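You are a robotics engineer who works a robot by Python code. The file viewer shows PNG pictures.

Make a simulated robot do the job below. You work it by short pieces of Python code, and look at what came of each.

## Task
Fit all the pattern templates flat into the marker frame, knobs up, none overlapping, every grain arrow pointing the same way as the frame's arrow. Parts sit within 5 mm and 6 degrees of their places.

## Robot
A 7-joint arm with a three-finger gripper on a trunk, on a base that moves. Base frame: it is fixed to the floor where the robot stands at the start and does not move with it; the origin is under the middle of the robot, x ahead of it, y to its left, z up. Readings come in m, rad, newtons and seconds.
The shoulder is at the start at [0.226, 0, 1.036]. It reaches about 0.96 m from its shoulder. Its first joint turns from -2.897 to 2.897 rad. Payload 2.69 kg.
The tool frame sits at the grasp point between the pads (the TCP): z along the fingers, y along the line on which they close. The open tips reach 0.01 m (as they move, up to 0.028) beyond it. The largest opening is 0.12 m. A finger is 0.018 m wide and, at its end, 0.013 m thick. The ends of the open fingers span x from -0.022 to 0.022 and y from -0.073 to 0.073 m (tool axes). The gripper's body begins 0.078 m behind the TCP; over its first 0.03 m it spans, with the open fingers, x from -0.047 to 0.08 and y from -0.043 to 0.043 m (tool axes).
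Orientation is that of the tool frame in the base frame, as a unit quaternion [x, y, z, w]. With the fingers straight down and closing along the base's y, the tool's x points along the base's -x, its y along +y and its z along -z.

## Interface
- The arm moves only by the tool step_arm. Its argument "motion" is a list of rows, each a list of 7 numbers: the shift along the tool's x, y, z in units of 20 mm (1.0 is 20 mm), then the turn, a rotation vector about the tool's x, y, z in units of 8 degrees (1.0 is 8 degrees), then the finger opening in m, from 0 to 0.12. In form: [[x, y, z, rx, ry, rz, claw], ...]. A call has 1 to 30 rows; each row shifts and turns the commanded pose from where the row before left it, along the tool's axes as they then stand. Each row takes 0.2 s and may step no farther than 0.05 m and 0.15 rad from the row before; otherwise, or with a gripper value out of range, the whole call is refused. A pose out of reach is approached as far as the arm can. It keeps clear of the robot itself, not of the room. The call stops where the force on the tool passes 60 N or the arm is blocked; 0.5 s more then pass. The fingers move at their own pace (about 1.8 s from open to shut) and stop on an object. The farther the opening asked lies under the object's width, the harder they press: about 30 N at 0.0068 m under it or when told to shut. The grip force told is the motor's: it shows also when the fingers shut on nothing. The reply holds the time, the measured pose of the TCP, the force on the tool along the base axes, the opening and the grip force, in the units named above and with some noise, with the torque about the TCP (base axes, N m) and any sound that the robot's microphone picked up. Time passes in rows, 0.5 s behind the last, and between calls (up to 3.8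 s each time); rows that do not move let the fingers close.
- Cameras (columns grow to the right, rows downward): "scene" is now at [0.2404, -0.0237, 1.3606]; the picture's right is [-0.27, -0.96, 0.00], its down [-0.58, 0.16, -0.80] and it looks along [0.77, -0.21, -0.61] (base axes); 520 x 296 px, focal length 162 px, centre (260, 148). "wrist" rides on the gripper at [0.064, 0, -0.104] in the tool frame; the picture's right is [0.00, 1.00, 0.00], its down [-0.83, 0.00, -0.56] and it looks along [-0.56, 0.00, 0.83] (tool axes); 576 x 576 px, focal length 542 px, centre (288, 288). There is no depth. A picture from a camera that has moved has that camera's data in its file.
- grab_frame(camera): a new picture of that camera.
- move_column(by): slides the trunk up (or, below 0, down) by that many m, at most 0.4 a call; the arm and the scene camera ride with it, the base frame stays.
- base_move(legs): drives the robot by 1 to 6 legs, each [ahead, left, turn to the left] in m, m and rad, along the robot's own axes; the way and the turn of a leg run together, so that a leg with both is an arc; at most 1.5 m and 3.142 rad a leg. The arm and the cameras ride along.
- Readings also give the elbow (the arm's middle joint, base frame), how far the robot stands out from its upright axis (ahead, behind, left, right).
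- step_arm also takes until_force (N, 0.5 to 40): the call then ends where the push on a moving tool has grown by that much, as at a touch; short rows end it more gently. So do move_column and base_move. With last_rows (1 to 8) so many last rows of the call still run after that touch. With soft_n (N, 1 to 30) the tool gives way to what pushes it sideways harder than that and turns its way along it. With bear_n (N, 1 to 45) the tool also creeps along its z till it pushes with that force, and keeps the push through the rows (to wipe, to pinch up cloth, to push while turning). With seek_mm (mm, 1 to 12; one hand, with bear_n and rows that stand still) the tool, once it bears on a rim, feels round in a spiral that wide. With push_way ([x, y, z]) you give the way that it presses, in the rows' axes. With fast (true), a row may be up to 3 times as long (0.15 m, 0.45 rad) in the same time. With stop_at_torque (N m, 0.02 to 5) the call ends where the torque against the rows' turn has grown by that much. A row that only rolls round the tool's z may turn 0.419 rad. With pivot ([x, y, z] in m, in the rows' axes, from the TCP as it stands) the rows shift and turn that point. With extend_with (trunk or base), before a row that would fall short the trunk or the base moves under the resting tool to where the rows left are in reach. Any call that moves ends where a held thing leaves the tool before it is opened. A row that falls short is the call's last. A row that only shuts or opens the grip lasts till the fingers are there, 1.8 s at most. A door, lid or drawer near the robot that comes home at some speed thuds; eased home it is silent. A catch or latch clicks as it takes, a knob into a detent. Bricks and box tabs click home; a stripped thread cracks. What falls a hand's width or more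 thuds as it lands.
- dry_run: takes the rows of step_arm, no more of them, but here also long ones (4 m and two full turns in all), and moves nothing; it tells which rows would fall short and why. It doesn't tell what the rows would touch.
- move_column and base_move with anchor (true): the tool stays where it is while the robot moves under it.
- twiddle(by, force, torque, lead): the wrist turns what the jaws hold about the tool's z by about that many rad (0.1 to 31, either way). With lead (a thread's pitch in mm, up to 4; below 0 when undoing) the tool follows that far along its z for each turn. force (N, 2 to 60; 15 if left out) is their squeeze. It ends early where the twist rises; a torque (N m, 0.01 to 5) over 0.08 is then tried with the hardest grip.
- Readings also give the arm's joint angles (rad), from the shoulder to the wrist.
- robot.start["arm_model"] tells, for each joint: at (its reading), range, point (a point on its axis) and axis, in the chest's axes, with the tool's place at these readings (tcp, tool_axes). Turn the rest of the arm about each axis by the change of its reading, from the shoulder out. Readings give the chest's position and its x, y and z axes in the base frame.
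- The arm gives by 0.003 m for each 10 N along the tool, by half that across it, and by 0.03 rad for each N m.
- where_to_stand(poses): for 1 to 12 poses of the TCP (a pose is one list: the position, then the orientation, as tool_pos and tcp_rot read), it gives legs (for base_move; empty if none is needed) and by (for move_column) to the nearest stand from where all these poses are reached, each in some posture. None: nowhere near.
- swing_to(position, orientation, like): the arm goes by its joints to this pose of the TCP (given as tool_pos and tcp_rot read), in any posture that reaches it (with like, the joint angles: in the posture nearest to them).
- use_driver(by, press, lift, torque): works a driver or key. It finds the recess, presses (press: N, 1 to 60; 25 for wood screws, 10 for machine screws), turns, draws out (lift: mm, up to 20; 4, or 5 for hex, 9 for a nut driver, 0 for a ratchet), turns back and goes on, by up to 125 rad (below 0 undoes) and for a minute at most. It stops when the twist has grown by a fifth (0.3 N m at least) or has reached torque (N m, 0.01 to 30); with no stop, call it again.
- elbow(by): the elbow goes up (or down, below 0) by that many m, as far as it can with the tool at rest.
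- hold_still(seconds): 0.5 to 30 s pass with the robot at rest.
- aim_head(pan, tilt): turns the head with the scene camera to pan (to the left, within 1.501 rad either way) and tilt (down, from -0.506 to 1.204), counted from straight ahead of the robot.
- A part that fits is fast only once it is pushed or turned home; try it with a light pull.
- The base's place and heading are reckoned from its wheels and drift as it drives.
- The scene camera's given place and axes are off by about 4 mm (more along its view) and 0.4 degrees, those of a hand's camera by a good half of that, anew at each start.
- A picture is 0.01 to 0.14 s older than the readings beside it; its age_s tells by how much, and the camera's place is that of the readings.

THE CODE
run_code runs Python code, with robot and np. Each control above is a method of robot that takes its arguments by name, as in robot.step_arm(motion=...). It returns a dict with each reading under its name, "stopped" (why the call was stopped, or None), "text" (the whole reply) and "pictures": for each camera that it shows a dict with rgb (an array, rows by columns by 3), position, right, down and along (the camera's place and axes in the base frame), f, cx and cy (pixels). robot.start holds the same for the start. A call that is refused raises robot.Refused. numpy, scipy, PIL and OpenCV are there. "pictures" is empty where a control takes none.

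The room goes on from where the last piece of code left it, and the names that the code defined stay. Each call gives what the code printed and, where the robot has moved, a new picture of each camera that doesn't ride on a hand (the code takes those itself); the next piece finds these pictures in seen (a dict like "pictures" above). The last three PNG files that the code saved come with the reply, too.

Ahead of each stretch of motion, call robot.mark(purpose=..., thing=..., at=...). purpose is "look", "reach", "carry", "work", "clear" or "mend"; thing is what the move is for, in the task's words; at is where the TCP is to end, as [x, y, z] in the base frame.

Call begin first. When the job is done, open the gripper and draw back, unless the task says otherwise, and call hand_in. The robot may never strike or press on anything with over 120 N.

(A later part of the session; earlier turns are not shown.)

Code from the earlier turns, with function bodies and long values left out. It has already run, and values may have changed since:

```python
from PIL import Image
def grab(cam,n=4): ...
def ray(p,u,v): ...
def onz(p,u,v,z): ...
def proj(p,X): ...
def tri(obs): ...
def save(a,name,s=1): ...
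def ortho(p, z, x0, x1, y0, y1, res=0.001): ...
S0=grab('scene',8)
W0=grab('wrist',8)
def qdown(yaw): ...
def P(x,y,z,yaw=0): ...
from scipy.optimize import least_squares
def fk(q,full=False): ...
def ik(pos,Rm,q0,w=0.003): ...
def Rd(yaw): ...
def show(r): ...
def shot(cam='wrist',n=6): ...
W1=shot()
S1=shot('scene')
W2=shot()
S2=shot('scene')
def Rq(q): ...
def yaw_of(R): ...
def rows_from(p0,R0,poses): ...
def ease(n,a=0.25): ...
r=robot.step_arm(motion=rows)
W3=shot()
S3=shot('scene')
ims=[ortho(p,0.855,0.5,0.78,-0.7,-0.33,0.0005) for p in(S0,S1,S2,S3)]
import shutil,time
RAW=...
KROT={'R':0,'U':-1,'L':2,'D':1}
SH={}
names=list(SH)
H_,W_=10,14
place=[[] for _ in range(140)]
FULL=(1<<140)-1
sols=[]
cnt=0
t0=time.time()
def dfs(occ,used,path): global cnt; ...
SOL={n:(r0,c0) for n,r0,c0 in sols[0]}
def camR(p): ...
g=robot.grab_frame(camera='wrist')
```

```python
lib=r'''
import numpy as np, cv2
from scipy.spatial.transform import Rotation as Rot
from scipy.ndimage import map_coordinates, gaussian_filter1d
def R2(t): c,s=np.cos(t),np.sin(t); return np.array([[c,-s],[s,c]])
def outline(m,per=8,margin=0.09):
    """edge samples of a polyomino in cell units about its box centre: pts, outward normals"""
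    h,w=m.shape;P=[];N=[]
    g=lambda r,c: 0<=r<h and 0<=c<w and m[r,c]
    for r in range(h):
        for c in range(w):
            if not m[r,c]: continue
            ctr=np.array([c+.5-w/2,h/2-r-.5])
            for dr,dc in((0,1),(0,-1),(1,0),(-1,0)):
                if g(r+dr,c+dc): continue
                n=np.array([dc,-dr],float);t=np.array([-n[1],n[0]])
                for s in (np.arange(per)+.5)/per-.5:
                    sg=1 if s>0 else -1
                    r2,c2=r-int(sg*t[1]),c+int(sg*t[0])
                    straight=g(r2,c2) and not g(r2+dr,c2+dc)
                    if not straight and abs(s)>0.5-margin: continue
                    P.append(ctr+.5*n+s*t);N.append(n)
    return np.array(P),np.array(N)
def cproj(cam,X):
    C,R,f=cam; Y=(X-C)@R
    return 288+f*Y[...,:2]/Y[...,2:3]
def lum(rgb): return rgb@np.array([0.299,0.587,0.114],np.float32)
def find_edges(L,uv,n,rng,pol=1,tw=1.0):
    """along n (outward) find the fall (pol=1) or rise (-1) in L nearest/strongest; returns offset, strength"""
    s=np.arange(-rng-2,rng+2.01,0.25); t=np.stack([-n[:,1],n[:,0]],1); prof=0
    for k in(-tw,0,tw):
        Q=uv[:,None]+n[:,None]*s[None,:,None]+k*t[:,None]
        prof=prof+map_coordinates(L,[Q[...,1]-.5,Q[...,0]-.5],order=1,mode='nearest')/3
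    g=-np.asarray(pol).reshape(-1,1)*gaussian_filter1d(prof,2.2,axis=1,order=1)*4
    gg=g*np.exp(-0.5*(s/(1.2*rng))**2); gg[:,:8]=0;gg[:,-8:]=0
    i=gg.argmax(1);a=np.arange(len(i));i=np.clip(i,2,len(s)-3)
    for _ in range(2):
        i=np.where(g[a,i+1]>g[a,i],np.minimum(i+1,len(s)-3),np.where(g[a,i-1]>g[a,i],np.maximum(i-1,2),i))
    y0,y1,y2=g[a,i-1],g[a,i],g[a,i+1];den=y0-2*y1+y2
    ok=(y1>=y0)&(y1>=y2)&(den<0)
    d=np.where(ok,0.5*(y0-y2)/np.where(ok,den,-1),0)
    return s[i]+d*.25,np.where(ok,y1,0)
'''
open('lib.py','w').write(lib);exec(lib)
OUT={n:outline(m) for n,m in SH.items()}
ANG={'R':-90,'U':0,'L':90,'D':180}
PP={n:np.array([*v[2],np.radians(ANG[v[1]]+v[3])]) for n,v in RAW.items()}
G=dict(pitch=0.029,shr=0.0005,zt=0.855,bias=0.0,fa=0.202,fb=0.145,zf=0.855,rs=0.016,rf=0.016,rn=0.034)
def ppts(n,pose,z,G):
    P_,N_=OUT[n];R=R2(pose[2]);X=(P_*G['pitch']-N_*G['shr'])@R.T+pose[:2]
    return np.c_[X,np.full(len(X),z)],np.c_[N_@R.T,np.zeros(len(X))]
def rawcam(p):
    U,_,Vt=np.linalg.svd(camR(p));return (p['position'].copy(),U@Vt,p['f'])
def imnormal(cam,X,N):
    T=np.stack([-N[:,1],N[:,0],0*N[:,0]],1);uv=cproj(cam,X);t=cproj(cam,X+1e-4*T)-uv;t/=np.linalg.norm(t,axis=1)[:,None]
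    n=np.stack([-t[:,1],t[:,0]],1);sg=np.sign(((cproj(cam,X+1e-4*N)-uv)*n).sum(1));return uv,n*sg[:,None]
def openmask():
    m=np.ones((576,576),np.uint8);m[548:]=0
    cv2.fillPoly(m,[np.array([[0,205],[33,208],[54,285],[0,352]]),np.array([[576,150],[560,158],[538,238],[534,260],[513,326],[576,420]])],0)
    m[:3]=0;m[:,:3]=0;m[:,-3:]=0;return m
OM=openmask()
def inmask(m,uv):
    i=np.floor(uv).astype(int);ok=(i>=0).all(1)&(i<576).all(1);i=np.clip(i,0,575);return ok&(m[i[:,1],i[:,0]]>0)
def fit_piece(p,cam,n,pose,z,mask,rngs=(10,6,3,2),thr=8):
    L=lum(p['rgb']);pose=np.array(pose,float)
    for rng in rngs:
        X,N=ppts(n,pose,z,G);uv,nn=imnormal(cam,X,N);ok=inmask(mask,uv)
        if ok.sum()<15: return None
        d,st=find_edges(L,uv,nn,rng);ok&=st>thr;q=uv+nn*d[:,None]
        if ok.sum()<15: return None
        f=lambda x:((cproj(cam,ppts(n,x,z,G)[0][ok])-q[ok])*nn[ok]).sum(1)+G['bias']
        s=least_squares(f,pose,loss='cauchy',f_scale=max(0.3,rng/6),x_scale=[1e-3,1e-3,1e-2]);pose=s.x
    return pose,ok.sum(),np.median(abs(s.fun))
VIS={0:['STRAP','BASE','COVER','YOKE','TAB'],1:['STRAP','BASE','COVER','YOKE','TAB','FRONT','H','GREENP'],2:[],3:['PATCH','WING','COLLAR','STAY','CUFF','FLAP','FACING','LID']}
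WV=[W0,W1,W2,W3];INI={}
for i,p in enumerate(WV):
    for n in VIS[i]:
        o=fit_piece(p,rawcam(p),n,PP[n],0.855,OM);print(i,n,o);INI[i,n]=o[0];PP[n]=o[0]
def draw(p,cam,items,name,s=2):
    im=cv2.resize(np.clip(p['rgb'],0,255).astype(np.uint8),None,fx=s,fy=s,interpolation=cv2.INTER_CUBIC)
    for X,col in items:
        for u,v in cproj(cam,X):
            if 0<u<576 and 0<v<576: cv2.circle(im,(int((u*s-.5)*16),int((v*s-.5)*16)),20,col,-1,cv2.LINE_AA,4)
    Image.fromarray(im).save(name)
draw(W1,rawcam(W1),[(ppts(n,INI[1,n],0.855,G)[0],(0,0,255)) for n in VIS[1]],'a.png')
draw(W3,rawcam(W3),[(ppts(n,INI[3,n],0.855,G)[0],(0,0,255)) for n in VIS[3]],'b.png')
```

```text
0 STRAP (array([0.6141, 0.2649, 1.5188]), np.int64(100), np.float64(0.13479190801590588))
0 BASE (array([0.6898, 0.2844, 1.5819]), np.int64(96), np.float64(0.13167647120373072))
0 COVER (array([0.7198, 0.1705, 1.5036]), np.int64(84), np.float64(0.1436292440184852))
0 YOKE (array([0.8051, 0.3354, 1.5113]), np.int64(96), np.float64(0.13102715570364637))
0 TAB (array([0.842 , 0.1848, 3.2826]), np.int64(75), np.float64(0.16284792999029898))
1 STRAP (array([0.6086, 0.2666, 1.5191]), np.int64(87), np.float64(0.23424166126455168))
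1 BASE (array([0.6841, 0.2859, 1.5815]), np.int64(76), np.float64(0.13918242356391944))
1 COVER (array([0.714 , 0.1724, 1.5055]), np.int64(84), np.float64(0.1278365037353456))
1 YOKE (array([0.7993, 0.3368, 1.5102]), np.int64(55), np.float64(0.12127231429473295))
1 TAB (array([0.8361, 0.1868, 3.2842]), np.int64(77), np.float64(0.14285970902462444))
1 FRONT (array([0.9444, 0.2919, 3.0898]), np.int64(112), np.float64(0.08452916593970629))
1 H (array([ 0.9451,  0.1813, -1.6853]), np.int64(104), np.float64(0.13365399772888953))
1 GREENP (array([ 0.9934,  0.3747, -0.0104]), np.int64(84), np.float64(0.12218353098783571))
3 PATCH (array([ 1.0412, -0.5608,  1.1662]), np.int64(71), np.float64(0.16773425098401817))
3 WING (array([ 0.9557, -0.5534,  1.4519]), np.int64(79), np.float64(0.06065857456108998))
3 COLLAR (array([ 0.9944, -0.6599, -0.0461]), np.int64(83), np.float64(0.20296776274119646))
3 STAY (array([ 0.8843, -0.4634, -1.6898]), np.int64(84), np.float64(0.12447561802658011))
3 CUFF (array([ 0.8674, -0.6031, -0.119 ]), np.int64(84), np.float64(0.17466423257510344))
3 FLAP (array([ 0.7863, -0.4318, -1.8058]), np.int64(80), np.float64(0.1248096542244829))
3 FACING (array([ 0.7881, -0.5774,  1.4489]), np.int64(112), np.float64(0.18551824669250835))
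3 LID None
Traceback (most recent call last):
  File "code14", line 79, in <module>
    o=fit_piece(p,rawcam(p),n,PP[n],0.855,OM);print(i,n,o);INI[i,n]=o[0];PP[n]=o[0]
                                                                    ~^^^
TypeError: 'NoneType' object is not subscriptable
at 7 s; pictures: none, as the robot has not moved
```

```python
PP['LID']=np.array([0.632,-0.402,np.radians(-7)])
o=fit_piece(W3,rawcam(W3),'LID',PP['LID'],0.855,OM);print(o);PP['LID']=o[0];INI[3,'LID']=o[0]
# frame edge samples: (side index, t in -1..1, kind) ; kind 0 inner top edge, 1 outer top edge
FN=np.array([[1,0],[-1,0],[0,1],[0,-1]],float)
_fs=[(s,t,k) for k in(0,1) for s in range(4) for t in np.linspace(-.98,.98,120 if s>1 else 86)]
FS=np.array([a[0] for a in _fs]);FT=np.array([a[1] for a in _fs]);FK=np.array([a[2] for a in _fs])
def fpts(pose,G):
    n=FN[FS];half=np.array([G['fa'],G['fb']]);rim=np.array([G['rs'],G['rs'],G['rf'],G['rn']])[FS]
    X=n*half+(1-abs(n))*half*FT[:,None]+n*(rim*FK)[:,None]
    N=np.where(FK[:,None]==0,-n,n);R=R2(pose[2]);X=X@R.T+pose[:2]
    return np.c_[X,np.full(len(X),G['zf'])],np.c_[N@R.T,np.zeros(len(X))]
def frame_meas(p,cam,pose,mask,rng,thr=5):
    X,N=fpts(pose,G);uv,nn=imnormal(cam,X,N);ok=inmask(mask,uv)&((X-cam[0])@cam[1][:,2]>0.05)
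    wall=((cam[0]-X)*N).sum(1)>-0.003
    ok&=~((FK==1)&wall)
    pol=np.where(FK==0,1,-1)
    d,st=find_edges(lum(p['rgb']),uv,nn,rng,pol);ok&=st>thr
    return ok,uv+nn*d[:,None],nn,pol
FP=np.array([0.7475,-0.1075,np.radians(-93.1)]);FINI={}
for i,p in enumerate(WV):
    pose=FP+([0.005,0,0] if i==0 else 0);cam=rawcam(p)
    for rng in(10,5,3,2):
        ok,q,nn,pol=frame_meas(p,cam,pose,OM,rng)
        s=least_squares(lambda x:np.r_[((cproj(cam,fpts(x,G)[0][ok])-q[ok])*nn[ok]).sum(1),(x-FP)*[50,50,20]],pose,loss='cauchy',f_scale=max(.3,rng/6),x_scale=[1e-3,1e-3,1e-2]);pose=s.x
    print(i,pose,ok.sum(),np.median(abs(s.fun)));FINI[i]=pose
draw(W2,rawcam(W2),[(fpts(FINI[2],G)[0],(0,0,255))],'a.png')
draw(W3,rawcam(W3),[(ppts(n,INI[3,n],0.855,G)[0],(0,0,255)) for n in VIS[3]]+[(fpts(FINI[3],G)[0],(0,0,255))],'b.png')
```

```text
(array([ 0.6308, -0.4023, -0.1239]), np.int64(36), np.float64(0.10762977604795293))
0 [ 0.751  -0.1158 -1.6309] 131 0.10878488478562652
1 [ 0.7479 -0.1142 -1.6288] 210 0.18340423885787377
2 [ 0.7459 -0.1076 -1.6269] 440 0.3207608612456943
3 [ 0.7476 -0.1048 -1.6206] 101 0.3793929887474301
Traceback (most recent call last):
  File "code15", line 27, in <module>
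    draw(W2,rawcam(W2),[(fpts(FINI[2],G)[0],(0,0,255))],'a.png')
    ^^^^
NameError: name 'draw' is not defined
at 7 s; pictures: none, as the robot has not moved
```

```python
def draw(p,cam,items,name,s=2):
    im=cv2.resize(np.clip(p['rgb'],0,255).astype(np.uint8),None,fx=s,fy=s,interpolation=cv2.INTER_CUBIC)
    for X,col in items:
        for u,v in cproj(cam,X):
            if 0<u<576 and 0<v<576: cv2.circle(im,(int((u*s-.5)*16),int((v*s-.5)*16)),18,col,-1,cv2.LINE_AA,4)
    if name: Image.fromarray(im).save(name)
    return im
HE=np.zeros(7)   # correction in camera axes: shift, turn, focal scale
def corrcam(p,he=None,stand=(0,0,0),dv=None):
    he=HE if he is None else he
    C,R,f=rawcam(p);C=C+R@he[:3];R=R@Rot.from_rotvec(he[3:6]).as_matrix();f=f*(1+he[6])
    if dv is not None: C=C+dv[:3];R=Rot.from_rotvec(dv[3:]).as_matrix()@R
    Rs=Rot.from_euler('z',stand[2]).as_matrix();o=np.array([0.75,-0.1,0])
    return (Rs@(C-o)+o+[stand[0],stand[1],0],Rs@R,f)
# views: dict(p, stand, pieces, mask); world = the robot's coordinates at stand 2
VW=[dict(p=WV[i],stand=min(i,2),pieces=VIS[i],mask=OM,dv=np.zeros(6)) for i in range(4)]
ST={0:np.array([-0.004,0.008,0.]),1:np.array([0.0,0.006,0.]),2:np.zeros(3)}
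FP=FINI[2].copy()
for n in VIS[1]: PP[n]=INI[1,n]+[0,0.006,0]
ST[0]=np.array([-0.0057,0.0078,0])
GK=list(G)
def measure(v,rng):
    cam=corrcam(v['p'],None,ST[v['stand']],v['dv']);L=lum(v['p']['rgb']);M=[]
    for n in v['pieces']:
        X,N=ppts(n,PP[n],G['zt'],G);uv,nn=imnormal(cam,X,N);ok=inmask(v['mask'],uv)
        d,st=find_edges(L,uv,nn,rng);ok&=st>8
        w=np.linalg.norm(cproj(cam,X-[0,0,0.006])-uv,axis=1)*0+((cproj(cam,X-[0,0,0.006])-uv)*nn).sum(1)
        ok&=~((w>0.3)&(w<2.0))
        M.append((n,ok,(uv+nn*d[:,None])[ok],nn[ok],1))
    ok,q,nn,pol=frame_meas(v['p'],cam,FP,v['mask'],rng);M.append(('F',ok,q[ok],nn[ok],pol[ok]))
    v['M']=M
def bundle(views,fixed_stand,rng):
    global FP,HE
    for v in views: measure(v,rng)
    ns=sorted({n for v in views for n in v['pieces']});ss=sorted({v['stand'] for v in views}-{fixed_stand})
    x0=np.r_[[G[k] for k in GK],HE,FP,np.ravel([PP[n] for n in ns]),np.ravel([ST[s] for s in ss]),np.ravel([v['dv'] for v in views])]
    def un(x):
        g=dict(zip(GK,x));i=len(GK);he=x[i:i+7];fp=x[i+7:i+10];i+=10
        pp={n:x[i+3*k:i+3*k+3] for k,n in enumerate(ns)};i+=3*len(ns)
        st={s:x[i+3*k:i+3*k+3] for k,s in enumerate(ss)};st[fixed_stand]=ST[fixed_stand];i+=3*len(ss)
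        return g,he,fp,pp,st,x[i:].reshape(-1,6)
    def f(x):
        g,he,fp,pp,st,dv=un(x);res=[];XF=fpts(fp,g)[0]
        for v,d in zip(views,dv):
            cam=corrcam(v['p'],he,st[v['stand']],d)
            for n,ok,q,nn,pol in v['M']:
                X=XF if n=='F' else ppts(n,pp[n],g['zt'],g)[0]
                e=(((cproj(cam,X[ok])-q)*nn).sum(1)+g['bias']*pol)/0.25
                res.append(0.5*np.sign(e)*np.sqrt(2*np.log1p(e*e/2)))
        res+=[he/[.002,.002,.003,.004,.004,.004,.002],(dv/[.0002,.0002,.0002,.0005,.0005,.0005]).ravel(),[g['bias']/0.2]]+[st[s]/[.01,.01,.01] for s in ss]
        return np.concatenate(res)
    s=least_squares(f,x0,x_scale='jac',max_nfev=15)
    g,HE,FP,pp,st,dv=un(s.x);G.update(g);PP.update(pp);ST.update(st)
    for v,d in zip(views,dv): v['dv']=d
    sd=np.sqrt(np.diag(np.linalg.pinv(s.jac.T@s.jac)))
    return s,sd
for rng in(6,3,2):
    s,sd=bundle(VW,2,rng);print(s.cost,len(s.fun),np.median(abs(s.fun))*.5)
for k,e in zip(GK,sd): print(k,round(G[k],5),round(e,5))
print(HE,sd[len(GK):len(GK)+7],FP,ST,[v['dv'] for v in VW])
print('slack',2*G['fa']-14*G['pitch'],2*G['fb']-10*G['pitch'])
def vcam(v): return corrcam(v['p'],None,ST[v['stand']],v['dv'])
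for i,nm in((1,'a.png'),(2,'b.png'),(3,'c.png')):
    v=VW[i];draw(v['p'],vcam(v),[(ppts(n,PP[n],G['zt'],G)[0],(0,0,255)) for n in v['pieces']]+[(fpts(FP,G)[0],(0,0,255))],nm)
```

```text
295.13363131245245 2543 0.09374460190394492
code16:56: RuntimeWarning: invalid value encountered in sqrt
  sd=np.sqrt(np.diag(np.linalg.pinv(s.jac.T@s.jac)))
108.07551638122224 2471 0.08637569753415712
101.19151435426434 2467 0.0858174853603658
pitch 0.02905 0.00021
shr 0.00078 6e-05
zt 0.85618 0.00349
bias 0.15792 0.06002
fa 0.20395 0.00142
fb 0.1459 0.00101
zf 0.85321 0.00349
rs 0.01611 0.00014
rf 0.01641 0.00014
rn -30757226079.91142 0.0
[-0.0016  0.0005  0.0006  0.001   0.0028  0.001   0.0002] [0.0019 0.0016 0.0024 0.0009 0.002  0.003  0.0017] [ 0.7476 -0.1068 -1.6271] {0: array([-0.0054,  0.0115,  0.0027]), 1: array([-0.0014,  0.01  ,  0.0011]), 2: array([0., 0., 0.])} [array([-0.    ,  0.    , -0.0001, -0.    , -0.0003,  0.    ]), array([-0.    ,  0.    ,  0.0002,  0.0003, -0.0003,  0.    ]), array([ 0.    , -0.    ,  0.    , -0.0004, -0.0001, -0.0001]), array([-0.    ,  0.    , -0.0002,  0.0007,  0.0002,  0.0001])]
slack 0.001183786947102916 0.0012806378674310448
at 7 s; pictures: a.png, b.png, c.png
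```

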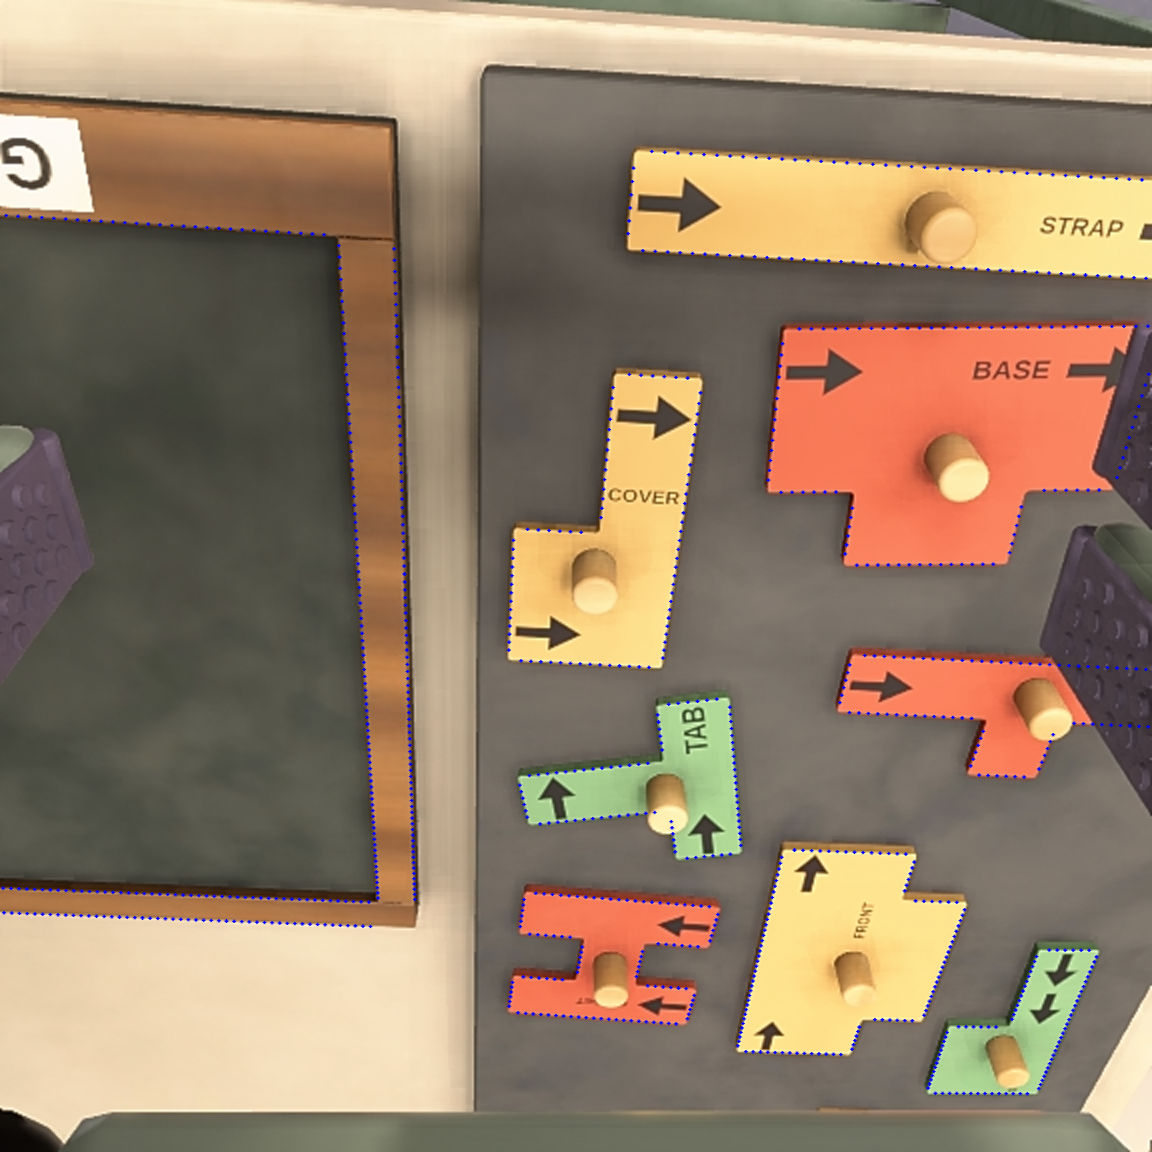

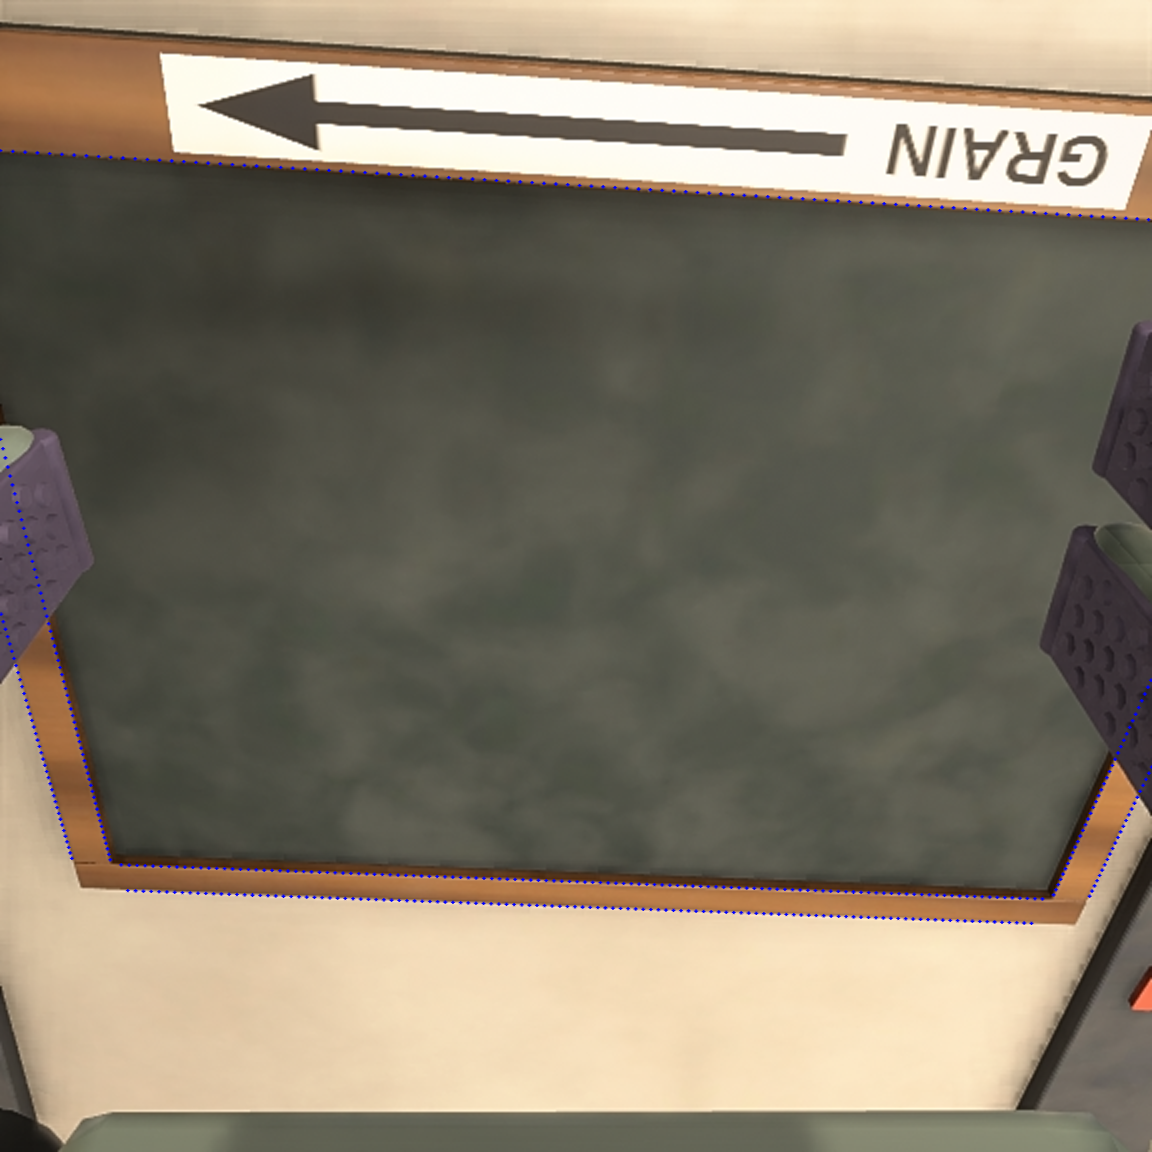

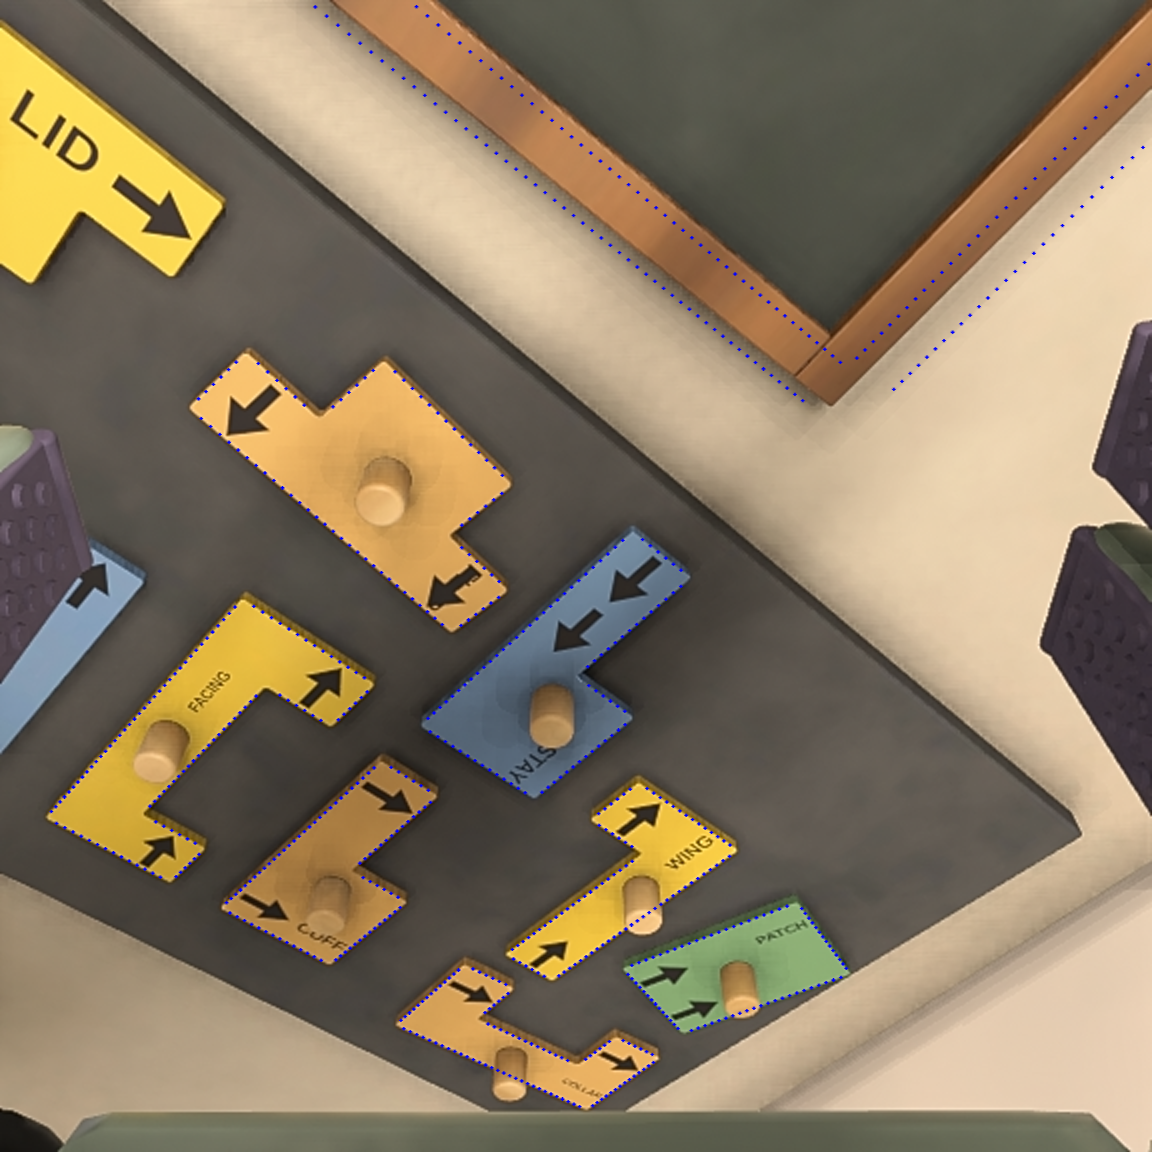

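```python
print(tri([(W2,111/2,863/2),(W3,831/2,335/2)]), tri([(W2,81/2,887/2),(W3,832/2,404/2)]))
def rescale(pose,p,z0,z1):
    C=p['position'];k=(C[2]-z1)/(C[2]-z0);return np.r_[C[:2]+(pose[:2]-C[:2])*k,pose[2]]
k=(1.1705-0.867)/(1.1705-0.8562)
G.update(pitch=0.02905*k,zt=0.867,zf=0.864,fa=0.20395*k,fb=0.1459*k,rs=0.0156,rf=0.0158,rn=0.032,shr=0.00075)
HE=np.zeros(7);FP=rescale(FP,W2,0.8532,0.864)
for v in VW: v['dv']=np.zeros(6)
INI[3,'LID']=np.array([0.6308,-0.4023,-0.1239])
for i in(0,1,3):
    for n in VIS[i]:
        o=fit_piece(WV[i],rawcam(WV[i]),n,rescale(INI[i,n],WV[i],0.855,0.867),0.867,OM);INI[i,n]=o[0];PP[n]=o[0];print(i,n,o)
for i,p in enumerate(WV):
    pose=rescale(FINI[i],p,0.855,0.864) if i<3 else FP.copy();cam=rawcam(p)
    for rng in(10,5,3,2):
        ok,q,nn,pol=frame_meas(p,cam,pose,OM,rng)
        s=least_squares(lambda x:((cproj(cam,fpts(x,G)[0][ok])-q[ok])*nn[ok]).sum(1),pose,loss='cauchy',f_scale=max(.3,rng/6),x_scale=[1e-3,1e-3,1e-2]);pose=s.x
    print(i,pose,ok.sum(),np.median(abs(s.fun)));FINI[i]=pose
```

```text
(array([ 0.8655, -0.3105,  0.867 ]), [array([-0.5, -0.2]), array([ 0.7, -0.3])]) (array([ 0.8805, -0.3265,  0.8668]), [array([-0.3, -0.1]), array([ 0.5, -0.2])])
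0 STRAP (array([0.6049, 0.2641, 1.5189]), np.int64(100), np.float64(0.1354806608603047))
0 BASE (array([0.6777, 0.2825, 1.5824]), np.int64(96), np.float64(0.1273278420319457))
0 COVER (array([0.7064, 0.1729, 1.5045]), np.int64(84), np.float64(0.14620677692009057))
0 YOKE (array([0.7887, 0.3316, 1.5111]), np.int64(96), np.float64(0.12525611331520103))
0 TAB (array([0.8242, 0.1866, 3.283 ]), np.int64(76), np.float64(0.11730147616234328))
1 STRAP (array([0.6053, 0.263 , 1.5187]), np.int64(86), np.float64(0.12197189558972306))
1 BASE (array([0.678 , 0.2813, 1.5809]), np.int64(76), np.float64(0.16629443575318004))
1 COVER (array([0.7065, 0.1721, 1.5062]), np.int64(84), np.float64(0.09564539077984525))
1 YOKE (array([0.7889, 0.3303, 1.5086]), np.int64(55), np.float64(0.12706397098704114))
1 TAB (array([0.8241, 0.1859, 3.2841]), np.int64(77), np.float64(0.09947075726844365))
1 FRONT (array([0.9284, 0.287 , 3.09  ]), np.int64(112), np.float64(0.08794476427921202))
1 H (array([ 0.929 ,  0.1807, -1.6849]), np.int64(104), np.float64(0.1286542765486481))
1 GREENP (array([ 0.9754,  0.3667, -0.0094]), np.int64(84), np.float64(0.08119326577540985))
3 PATCH (array([ 1.0295, -0.5492,  1.166 ]), np.int64(71), np.float64(0.09849174259509616))
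3 WING (array([ 0.9473, -0.5423,  1.4511]), np.int64(79), np.float64(0.06438050791858915))
3 COLLAR (array([ 0.9847, -0.6443, -0.0476]), np.int64(83), np.float64(0.10742235077334497))
3 STAY (array([ 0.8788, -0.4552, -1.6912]), np.int64(84), np.float64(0.10557999335876528))
3 CUFF (array([ 0.8626, -0.5894, -0.1206]), np.int64(84), np.float64(0.14653755719097974))
3 FLAP (array([ 0.7845, -0.425 , -1.806 ]), np.int64(79), np.float64(0.18149996168814633))
3 FACING (array([ 0.7863, -0.5654,  1.4486]), np.int64(112), np.float64(0.26184498767430353))
3 LID (array([ 0.635 , -0.3967, -0.1256]), np.int64(36), np.float64(0.12413217533848667))
0 [ 0.7402 -0.1065 -1.6309] 131 0.10838393192942433
1 [ 0.7413 -0.107  -1.6287] 209 0.17762071567254045
2 [ 0.7396 -0.1072 -1.6266] 439 0.24471272420455342
3 [ 0.7373 -0.1076 -1.6242] 137 0.21173279656417715
at 7 s; pictures: none, as the robot has not moved
```

```python
GK=[k for k in G if k!='rn']
import inspect
def _fpts(pose,G,_f=fpts): return _f(pose,{**G,'rn':0.032})
fpts=_fpts
ST={0:np.zeros(3),1:np.zeros(3),2:np.zeros(3)};FP=FINI[2].copy()
for rng in(6,3,2):
    s,sd=bundle(VW,2,rng);print(s.cost,len(s.fun),np.median(abs(s.fun))*.5)
for k,e in zip(GK,sd): print(k,round(G[k],5),round(e,5))
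print(HE,sd[len(GK):len(GK)+7],FP,ST,[v['dv'] for v in VW])
print('slack',2*G['fa']-14*G['pitch'],2*G['fb']-10*G['pitch'])
def cortho(p,cam,z,pose,half=0.09,res=0.0003):
    a=np.arange(-half,half,res)+res/2;U,V=np.meshgrid(a,-a);X=np.stack([U,V],-1)@R2(pose[2]).T+pose[:2]
    uv=cproj(cam,np.concatenate([X,np.full_like(U,z)[...,None]],-1)).astype(np.float32)
    return cv2.remap(p['rgb'].astype(np.float32),uv[...,0]-.5,uv[...,1]-.5,cv2.INTER_CUBIC)
v=VW[3];draw(v['p'],vcam(v),[(ppts(n,PP[n],G['zt'],G)[0],(0,0,255)) for n in v['pieces']]+[(fpts(FP,G)[0],(0,0,255))],'a.png')
# knob: top centre seen in views 0 and 1
def pd(v):
    C,R,f=vcam(v);return dict(position=C,right=R[:,0],down=R[:,1],along=R[:,2],f=f,cx=288,cy=288)
print(tri([(pd(VW[0]),195+1076/8,290+395/8),(pd(VW[1]),946/2,233/2)]),PP['STRAP'])
print(tri([(pd(VW[0]),699/2,824/2),(pd(VW[1]),963/2,481/2)]),PP['BASE'])
a=onz(pd(VW[0]),195+991/8,290+395/8,0.89);b=onz(pd(VW[0]),195+1162/8,290+395/8,0.89);print('dia',np.linalg.norm(a-b))
t=onz(pd(VW[0]),195+900/8,290+543/8,G['zt']);d=ray(pd(VW[0]),195+900/8,290+513/8);C=vcam(VW[0])[0];print('bottom z',C[2]+d[2]*(t[0]-C[0])/d[0])
t=onz(pd(VW[2]),700/8,400+262/8,G['zf']);d=ray(pd(VW[2]),700/8,400+229/8);C=vcam(VW[2])[0];print('frame floor z',C[2]+d[2]*(t[0]-C[0])/d[0])
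```

```text
244.48407051445247 2560 0.09557017746985197
123.8367765987619 2556 0.08928889435737185
116.82416935250221 2534 0.09052622731255143
pitch 0.02799 0.0002
shr 0.00076 5e-05
zt 0.86833 0.00341
bias 0.16433 0.05956
fa 0.19641 0.00136
fb 0.14062 0.00097
zf 0.86547 0.00341
rs 0.01578 0.00013
rf 0.01568 0.00012
[-0.0002 -0.0006 -0.001   0.0008  0.0019  0.0022  0.0003] [0.0019 0.0016 0.0024 0.0008 0.002  0.003  0.0016] [ 0.7376 -0.1063 -1.628 ] {0: array([ 0.0008, -0.0017,  0.0033]), 1: array([-0.001 , -0.0009,  0.0018]), 2: array([0., 0., 0.])} [array([ 0.    , -0.    , -0.0001, -0.    , -0.0002,  0.    ]), array([-0.    , -0.    ,  0.0002,  0.0003, -0.0002,  0.    ]), array([-0.    , -0.    ,  0.    , -0.0005, -0.    ,  0.0003]), array([ 0.    ,  0.    , -0.0002,  0.0005, -0.    , -0.0003])]
slack 0.000983993091965507 0.001342606903127097
(array([0.6016, 0.2615, 0.8861]), [array([-0.9, -0.6]), array([1.2, 0.7])]) [0.6025 0.2623 1.519 ]
(array([0.677 , 0.2816, 0.8814]), [array([0.5, 0.4]), array([-0.6, -0.4])]) [0.675  0.2807 1.5817]
dia 0.014253044372105879
bottom z 0.8641261966766638
frame floor z 0.8610715206944135
at 7 s; pictures: a.png
```

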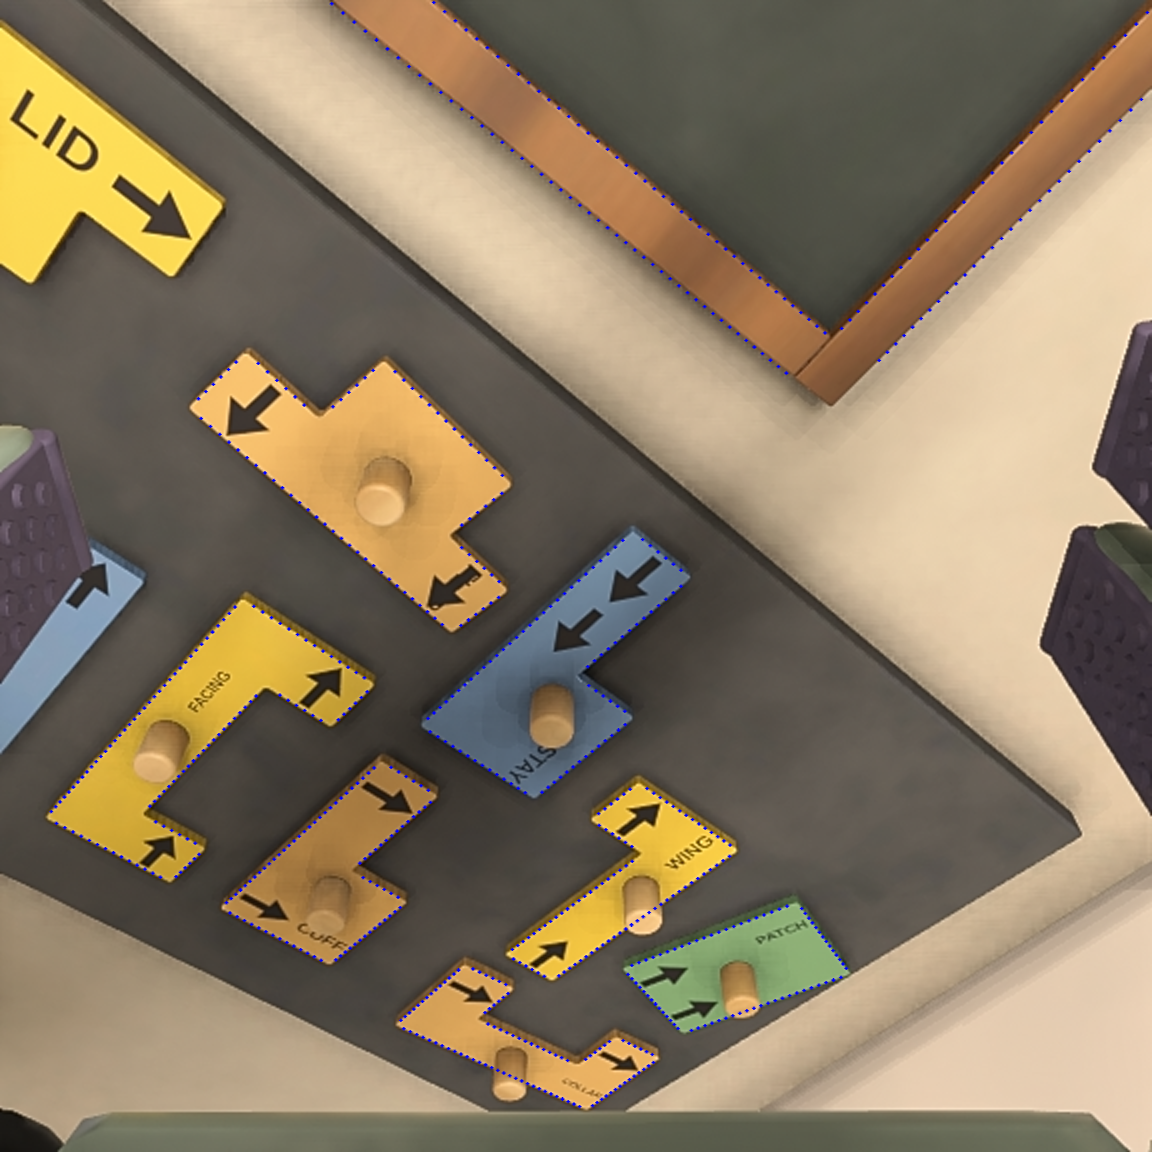

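```python
KH=0.018
tiles=[];order=[]
for i in(0,1,3):
    for n in VIS[i]:
        if n in order or n=='LID': continue
        order.append(n);v=VW[i]
        im=cortho(v['p'],vcam(v),G['zt']+KH,PP[n],half=0.042,res=0.00025).clip(0,255).astype(np.uint8).copy()
        for a in range(-3,4):
            for b in range(-3,4):
                cv2.drawMarker(im,(int(168+a*56),int(168+b*56)),(0,0,255) if (a,b)!=(0,0) else(255,0,255),cv2.MARKER_CROSS,7,1)
        cv2.putText(im,n,(3,18),0,0.6,(255,255,255),2);tiles.append(im)
while len(tiles)%4: tiles.append(0*im)
save(np.vstack([np.hstack(tiles[i:i+4]) for i in range(0,len(tiles),4)]),'a.png')
for n in SH:
    m=SH[n];rr,c=np.nonzero(m);print(n,'com mm',np.round(28*np.array([c.mean()+.5-m.shape[1]/2,m.shape[0]/2-rr.mean()-.5]),1))
```

```text
PATCH com mm [0. 0.]
WING com mm [ 8.4 -8.4]
COLLAR com mm [ 0.  -4.7]
STAY com mm [ 9.3 -4.7]
CUFF com mm [-4.7 -9.3]
FLAP com mm [4.7 0. ]
FACING com mm [0. 6.]
BIGBLUE com mm [ 0.  -4.3]
LID com mm [0.  3.5]
BLUET com mm [ 0.  11.2]
TANU com mm [-3.5  0. ]
STRAP com mm [0. 0.]
BASE com mm [0.  5.6]
COVER com mm [ 4.7 -9.3]
YOKE com mm [0.  9.3]
TAB com mm [  0.  -11.2]
FRONT com mm [0.  4.3]
H com mm [0. 0.]
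GREENP com mm [9.3 4.7]
TANL com mm [-8.4  8.4]
at 7 s; pictures: a.png
```

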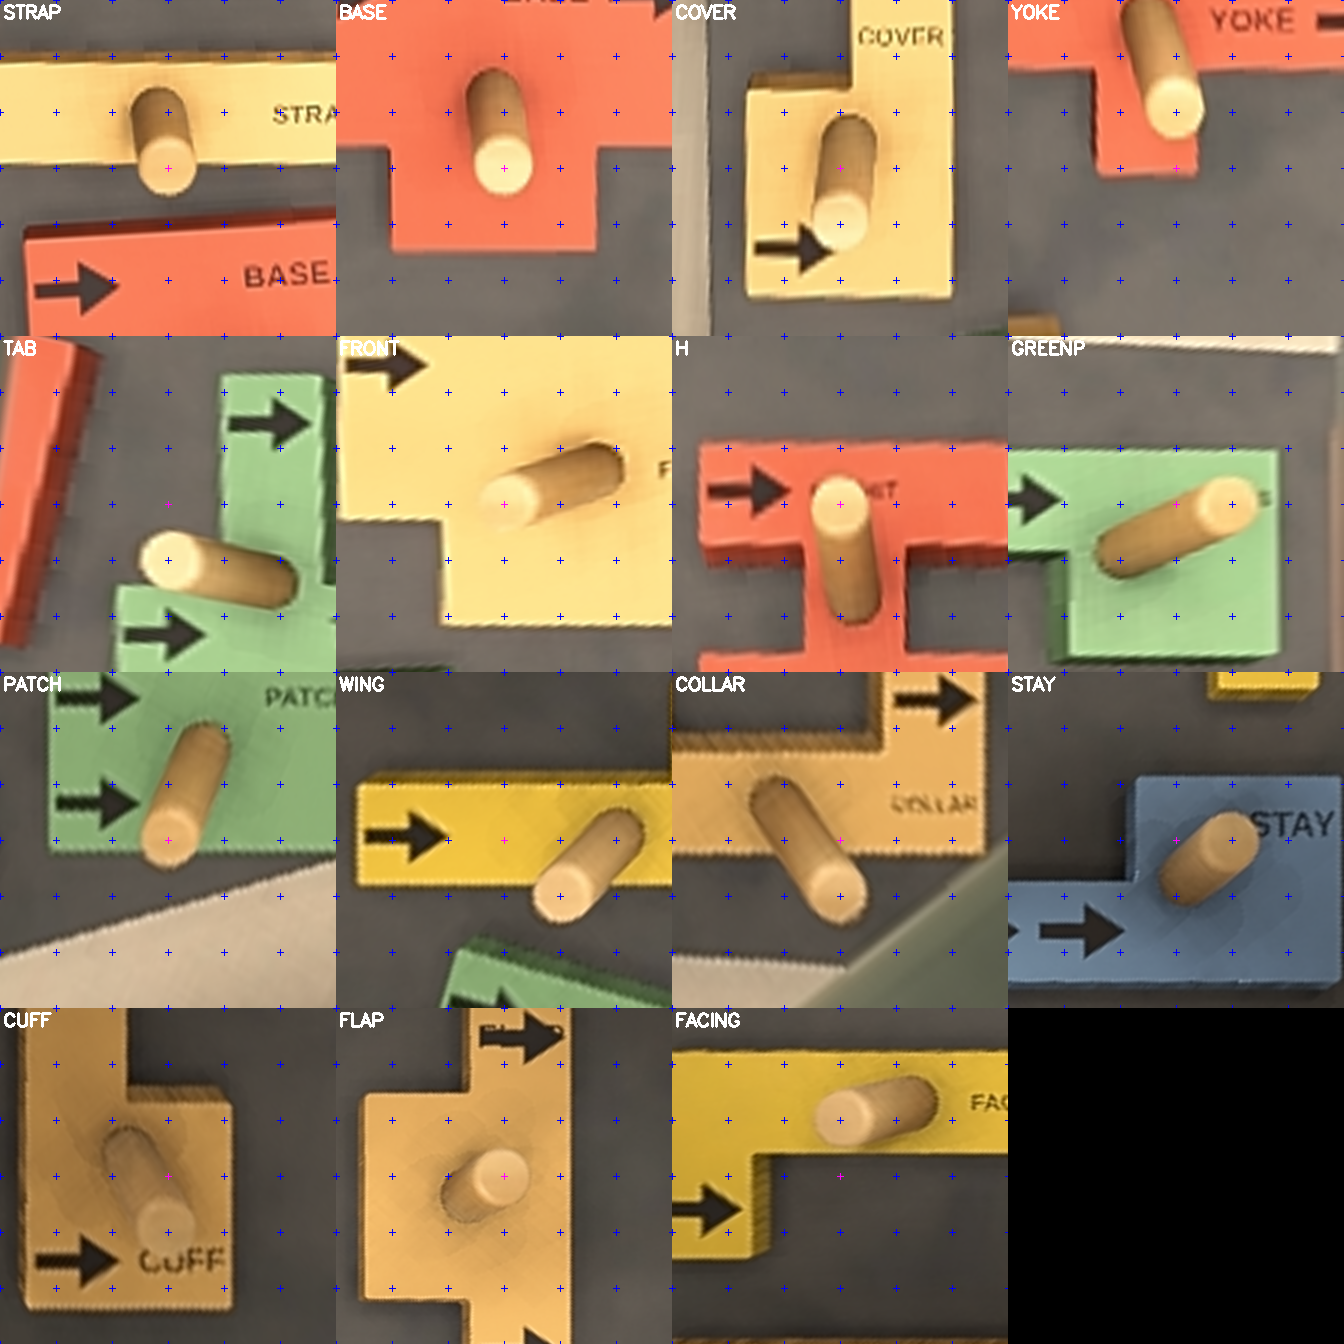

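```python
KN=dict(STRAP=(0,0),BASE=(0,0),COVER=(0,-1),YOKE=(0,1),TAB=(0,-1),FRONT=(0,0),H=(0,0),GREENP=(1,0),PATCH=(0,0),WING=(1,-1),COLLAR=(0,-1),STAY=(1,0),CUFF=(0,-1),FLAP=(0,0),FACING=(0,1),BIGBLUE=(0,0),LID=(0,0),BLUET=(0,1),TANU=(0,0),TANL=(-1,1))
def knob(n,pose): return pose[:2]+R2(pose[2])@(np.array(KN[n])*G['pitch']/2)
def slot_local(n):
    r0,c0=SOL[n];h,w=SH[n].shape;return np.array([c0+w/2-7,5-r0-h/2])*G['pitch']
def slot(n,fp=None):
    fp=FP if fp is None else fp;return np.r_[fp[:2]+R2(fp[2])@slot_local(n),fp[2]]
def scam(p):
    C,R,f=rawcam(p);return C,R,f
def sfit(p,n,pose):
    L=lum(p['rgb']);pose=np.array(pose)
    for rng in(4,3,2,1.5):
        X,N=ppts(n,pose,G['zt'],G);uv=proj(p,X);T=np.stack([-N[:,1],N[:,0],0*N[:,0]],1);t=proj(p,X+1e-4*T)-uv;t/=np.linalg.norm(t,axis=1)[:,None]
        nn=np.stack([-t[:,1],t[:,0]],1);nn*=np.sign(((proj(p,X+1e-4*N)-uv)*nn).sum(1))[:,None]
        d,st=find_edges(L,uv,nn,rng,tw=0.5);ok=st>8;q=uv+nn*d[:,None]
        s=least_squares(lambda x:((proj(p,ppts(n,x,G['zt'],G)[0][ok])-q[ok])*nn[ok]).sum(1),pose,loss='cauchy',f_scale=.4,x_scale=[1e-3,1e-3,1e-2]);pose=s.x
    return pose,np.median(abs(s.fun))
for n in['LID','FLAP','FACING','GREENP','FRONT']:
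    o=sfit(S1,n,PP[n]);print(n,o,o[0]-PP[n])
SP={}
for n,g0 in dict(BIGBLUE=(0.693,-0.577),BLUET=(0.600,-0.488),TANU=(0.583,-0.597),TANL=(1.100,0.352)).items():
    g=rescale(np.r_[g0,PP[n][2]],S1,0.855,G['zt']);o=sfit(S1,n,g);print(n,o);SP[n]=o[0]
im=cv2.resize(S1['rgb'].clip(0,255).astype(np.uint8),None,fx=4,fy=4,interpolation=cv2.INTER_CUBIC)
for n in SP:
    for u,v in proj(S1,ppts(n,SP[n],G['zt'],G)[0]): cv2.circle(im,(int(u*4),int(v*4)),1,(255,0,255),-1)
    u,v=proj(S1,np.r_[knob(n,SP[n]),G['zt']+KH]);cv2.drawMarker(im,(int(u*4),int(v*4)),(255,0,0),0,9,1)
save(im[500:950,380:1700],'a.png')
save(np.vstack([cv2.resize(p['rgb'][b:b+100,a:a+160],None,fx=5,fy=5,interpolation=cv2.INTER_CUBIC) for p,a,b in((S0,310,40),(S1,320,45),(S3,270,50))]),'b.png')
save(S3['rgb'][35:185,135:385],'c.png',6)
```

```text
numpy/_core/fromnumeric.py:3860: RuntimeWarning: Mean of empty slice.
  return _methods._mean(a, axis=axis, dtype=dtype,
numpy/_core/_methods.py:144: RuntimeWarning: invalid value encountered in scalar divide
  ret = ret.dtype.type(ret / rcount)
LID (array([-1519258.4937,   449106.9504,  1074631.5462]), np.float64(nan)) [0. 0. 0.]
FLAP (array([ 0.7802, -0.4206, -1.8154]), np.float64(0.18282428077846422)) [-0.0039  0.002  -0.0078]
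FACING (array([ 0.7808, -0.5592,  1.436 ]), np.float64(0.17336303678281278)) [-0.0048  0.0031 -0.0112]
GREENP (array([ 0.9792,  0.3674, -0.0192]), np.float64(0.10323525068940403)) [ 0.0072  0.0011 -0.0097]
FRONT (array([0.9302, 0.2872, 3.0835]), np.float64(0.18447622199871727)) [ 0.0054  0.0006 -0.0069]
BIGBLUE (array([ 0.6837, -0.562 ,  1.4325]), np.float64(0.08814918521410994))
BLUET (array([ 0.5933, -0.4783, -1.7036]), np.float64(0.10909648534533957))
TANU (array([ 0.5789, -0.582 ,  1.4346]), np.float64(0.13355286652893394))
TANL (array([1.0809, 0.3426, 3.0884]), np.float64(0.13830356919763054))
at 7 s; pictures: a.png, b.png, c.png
```

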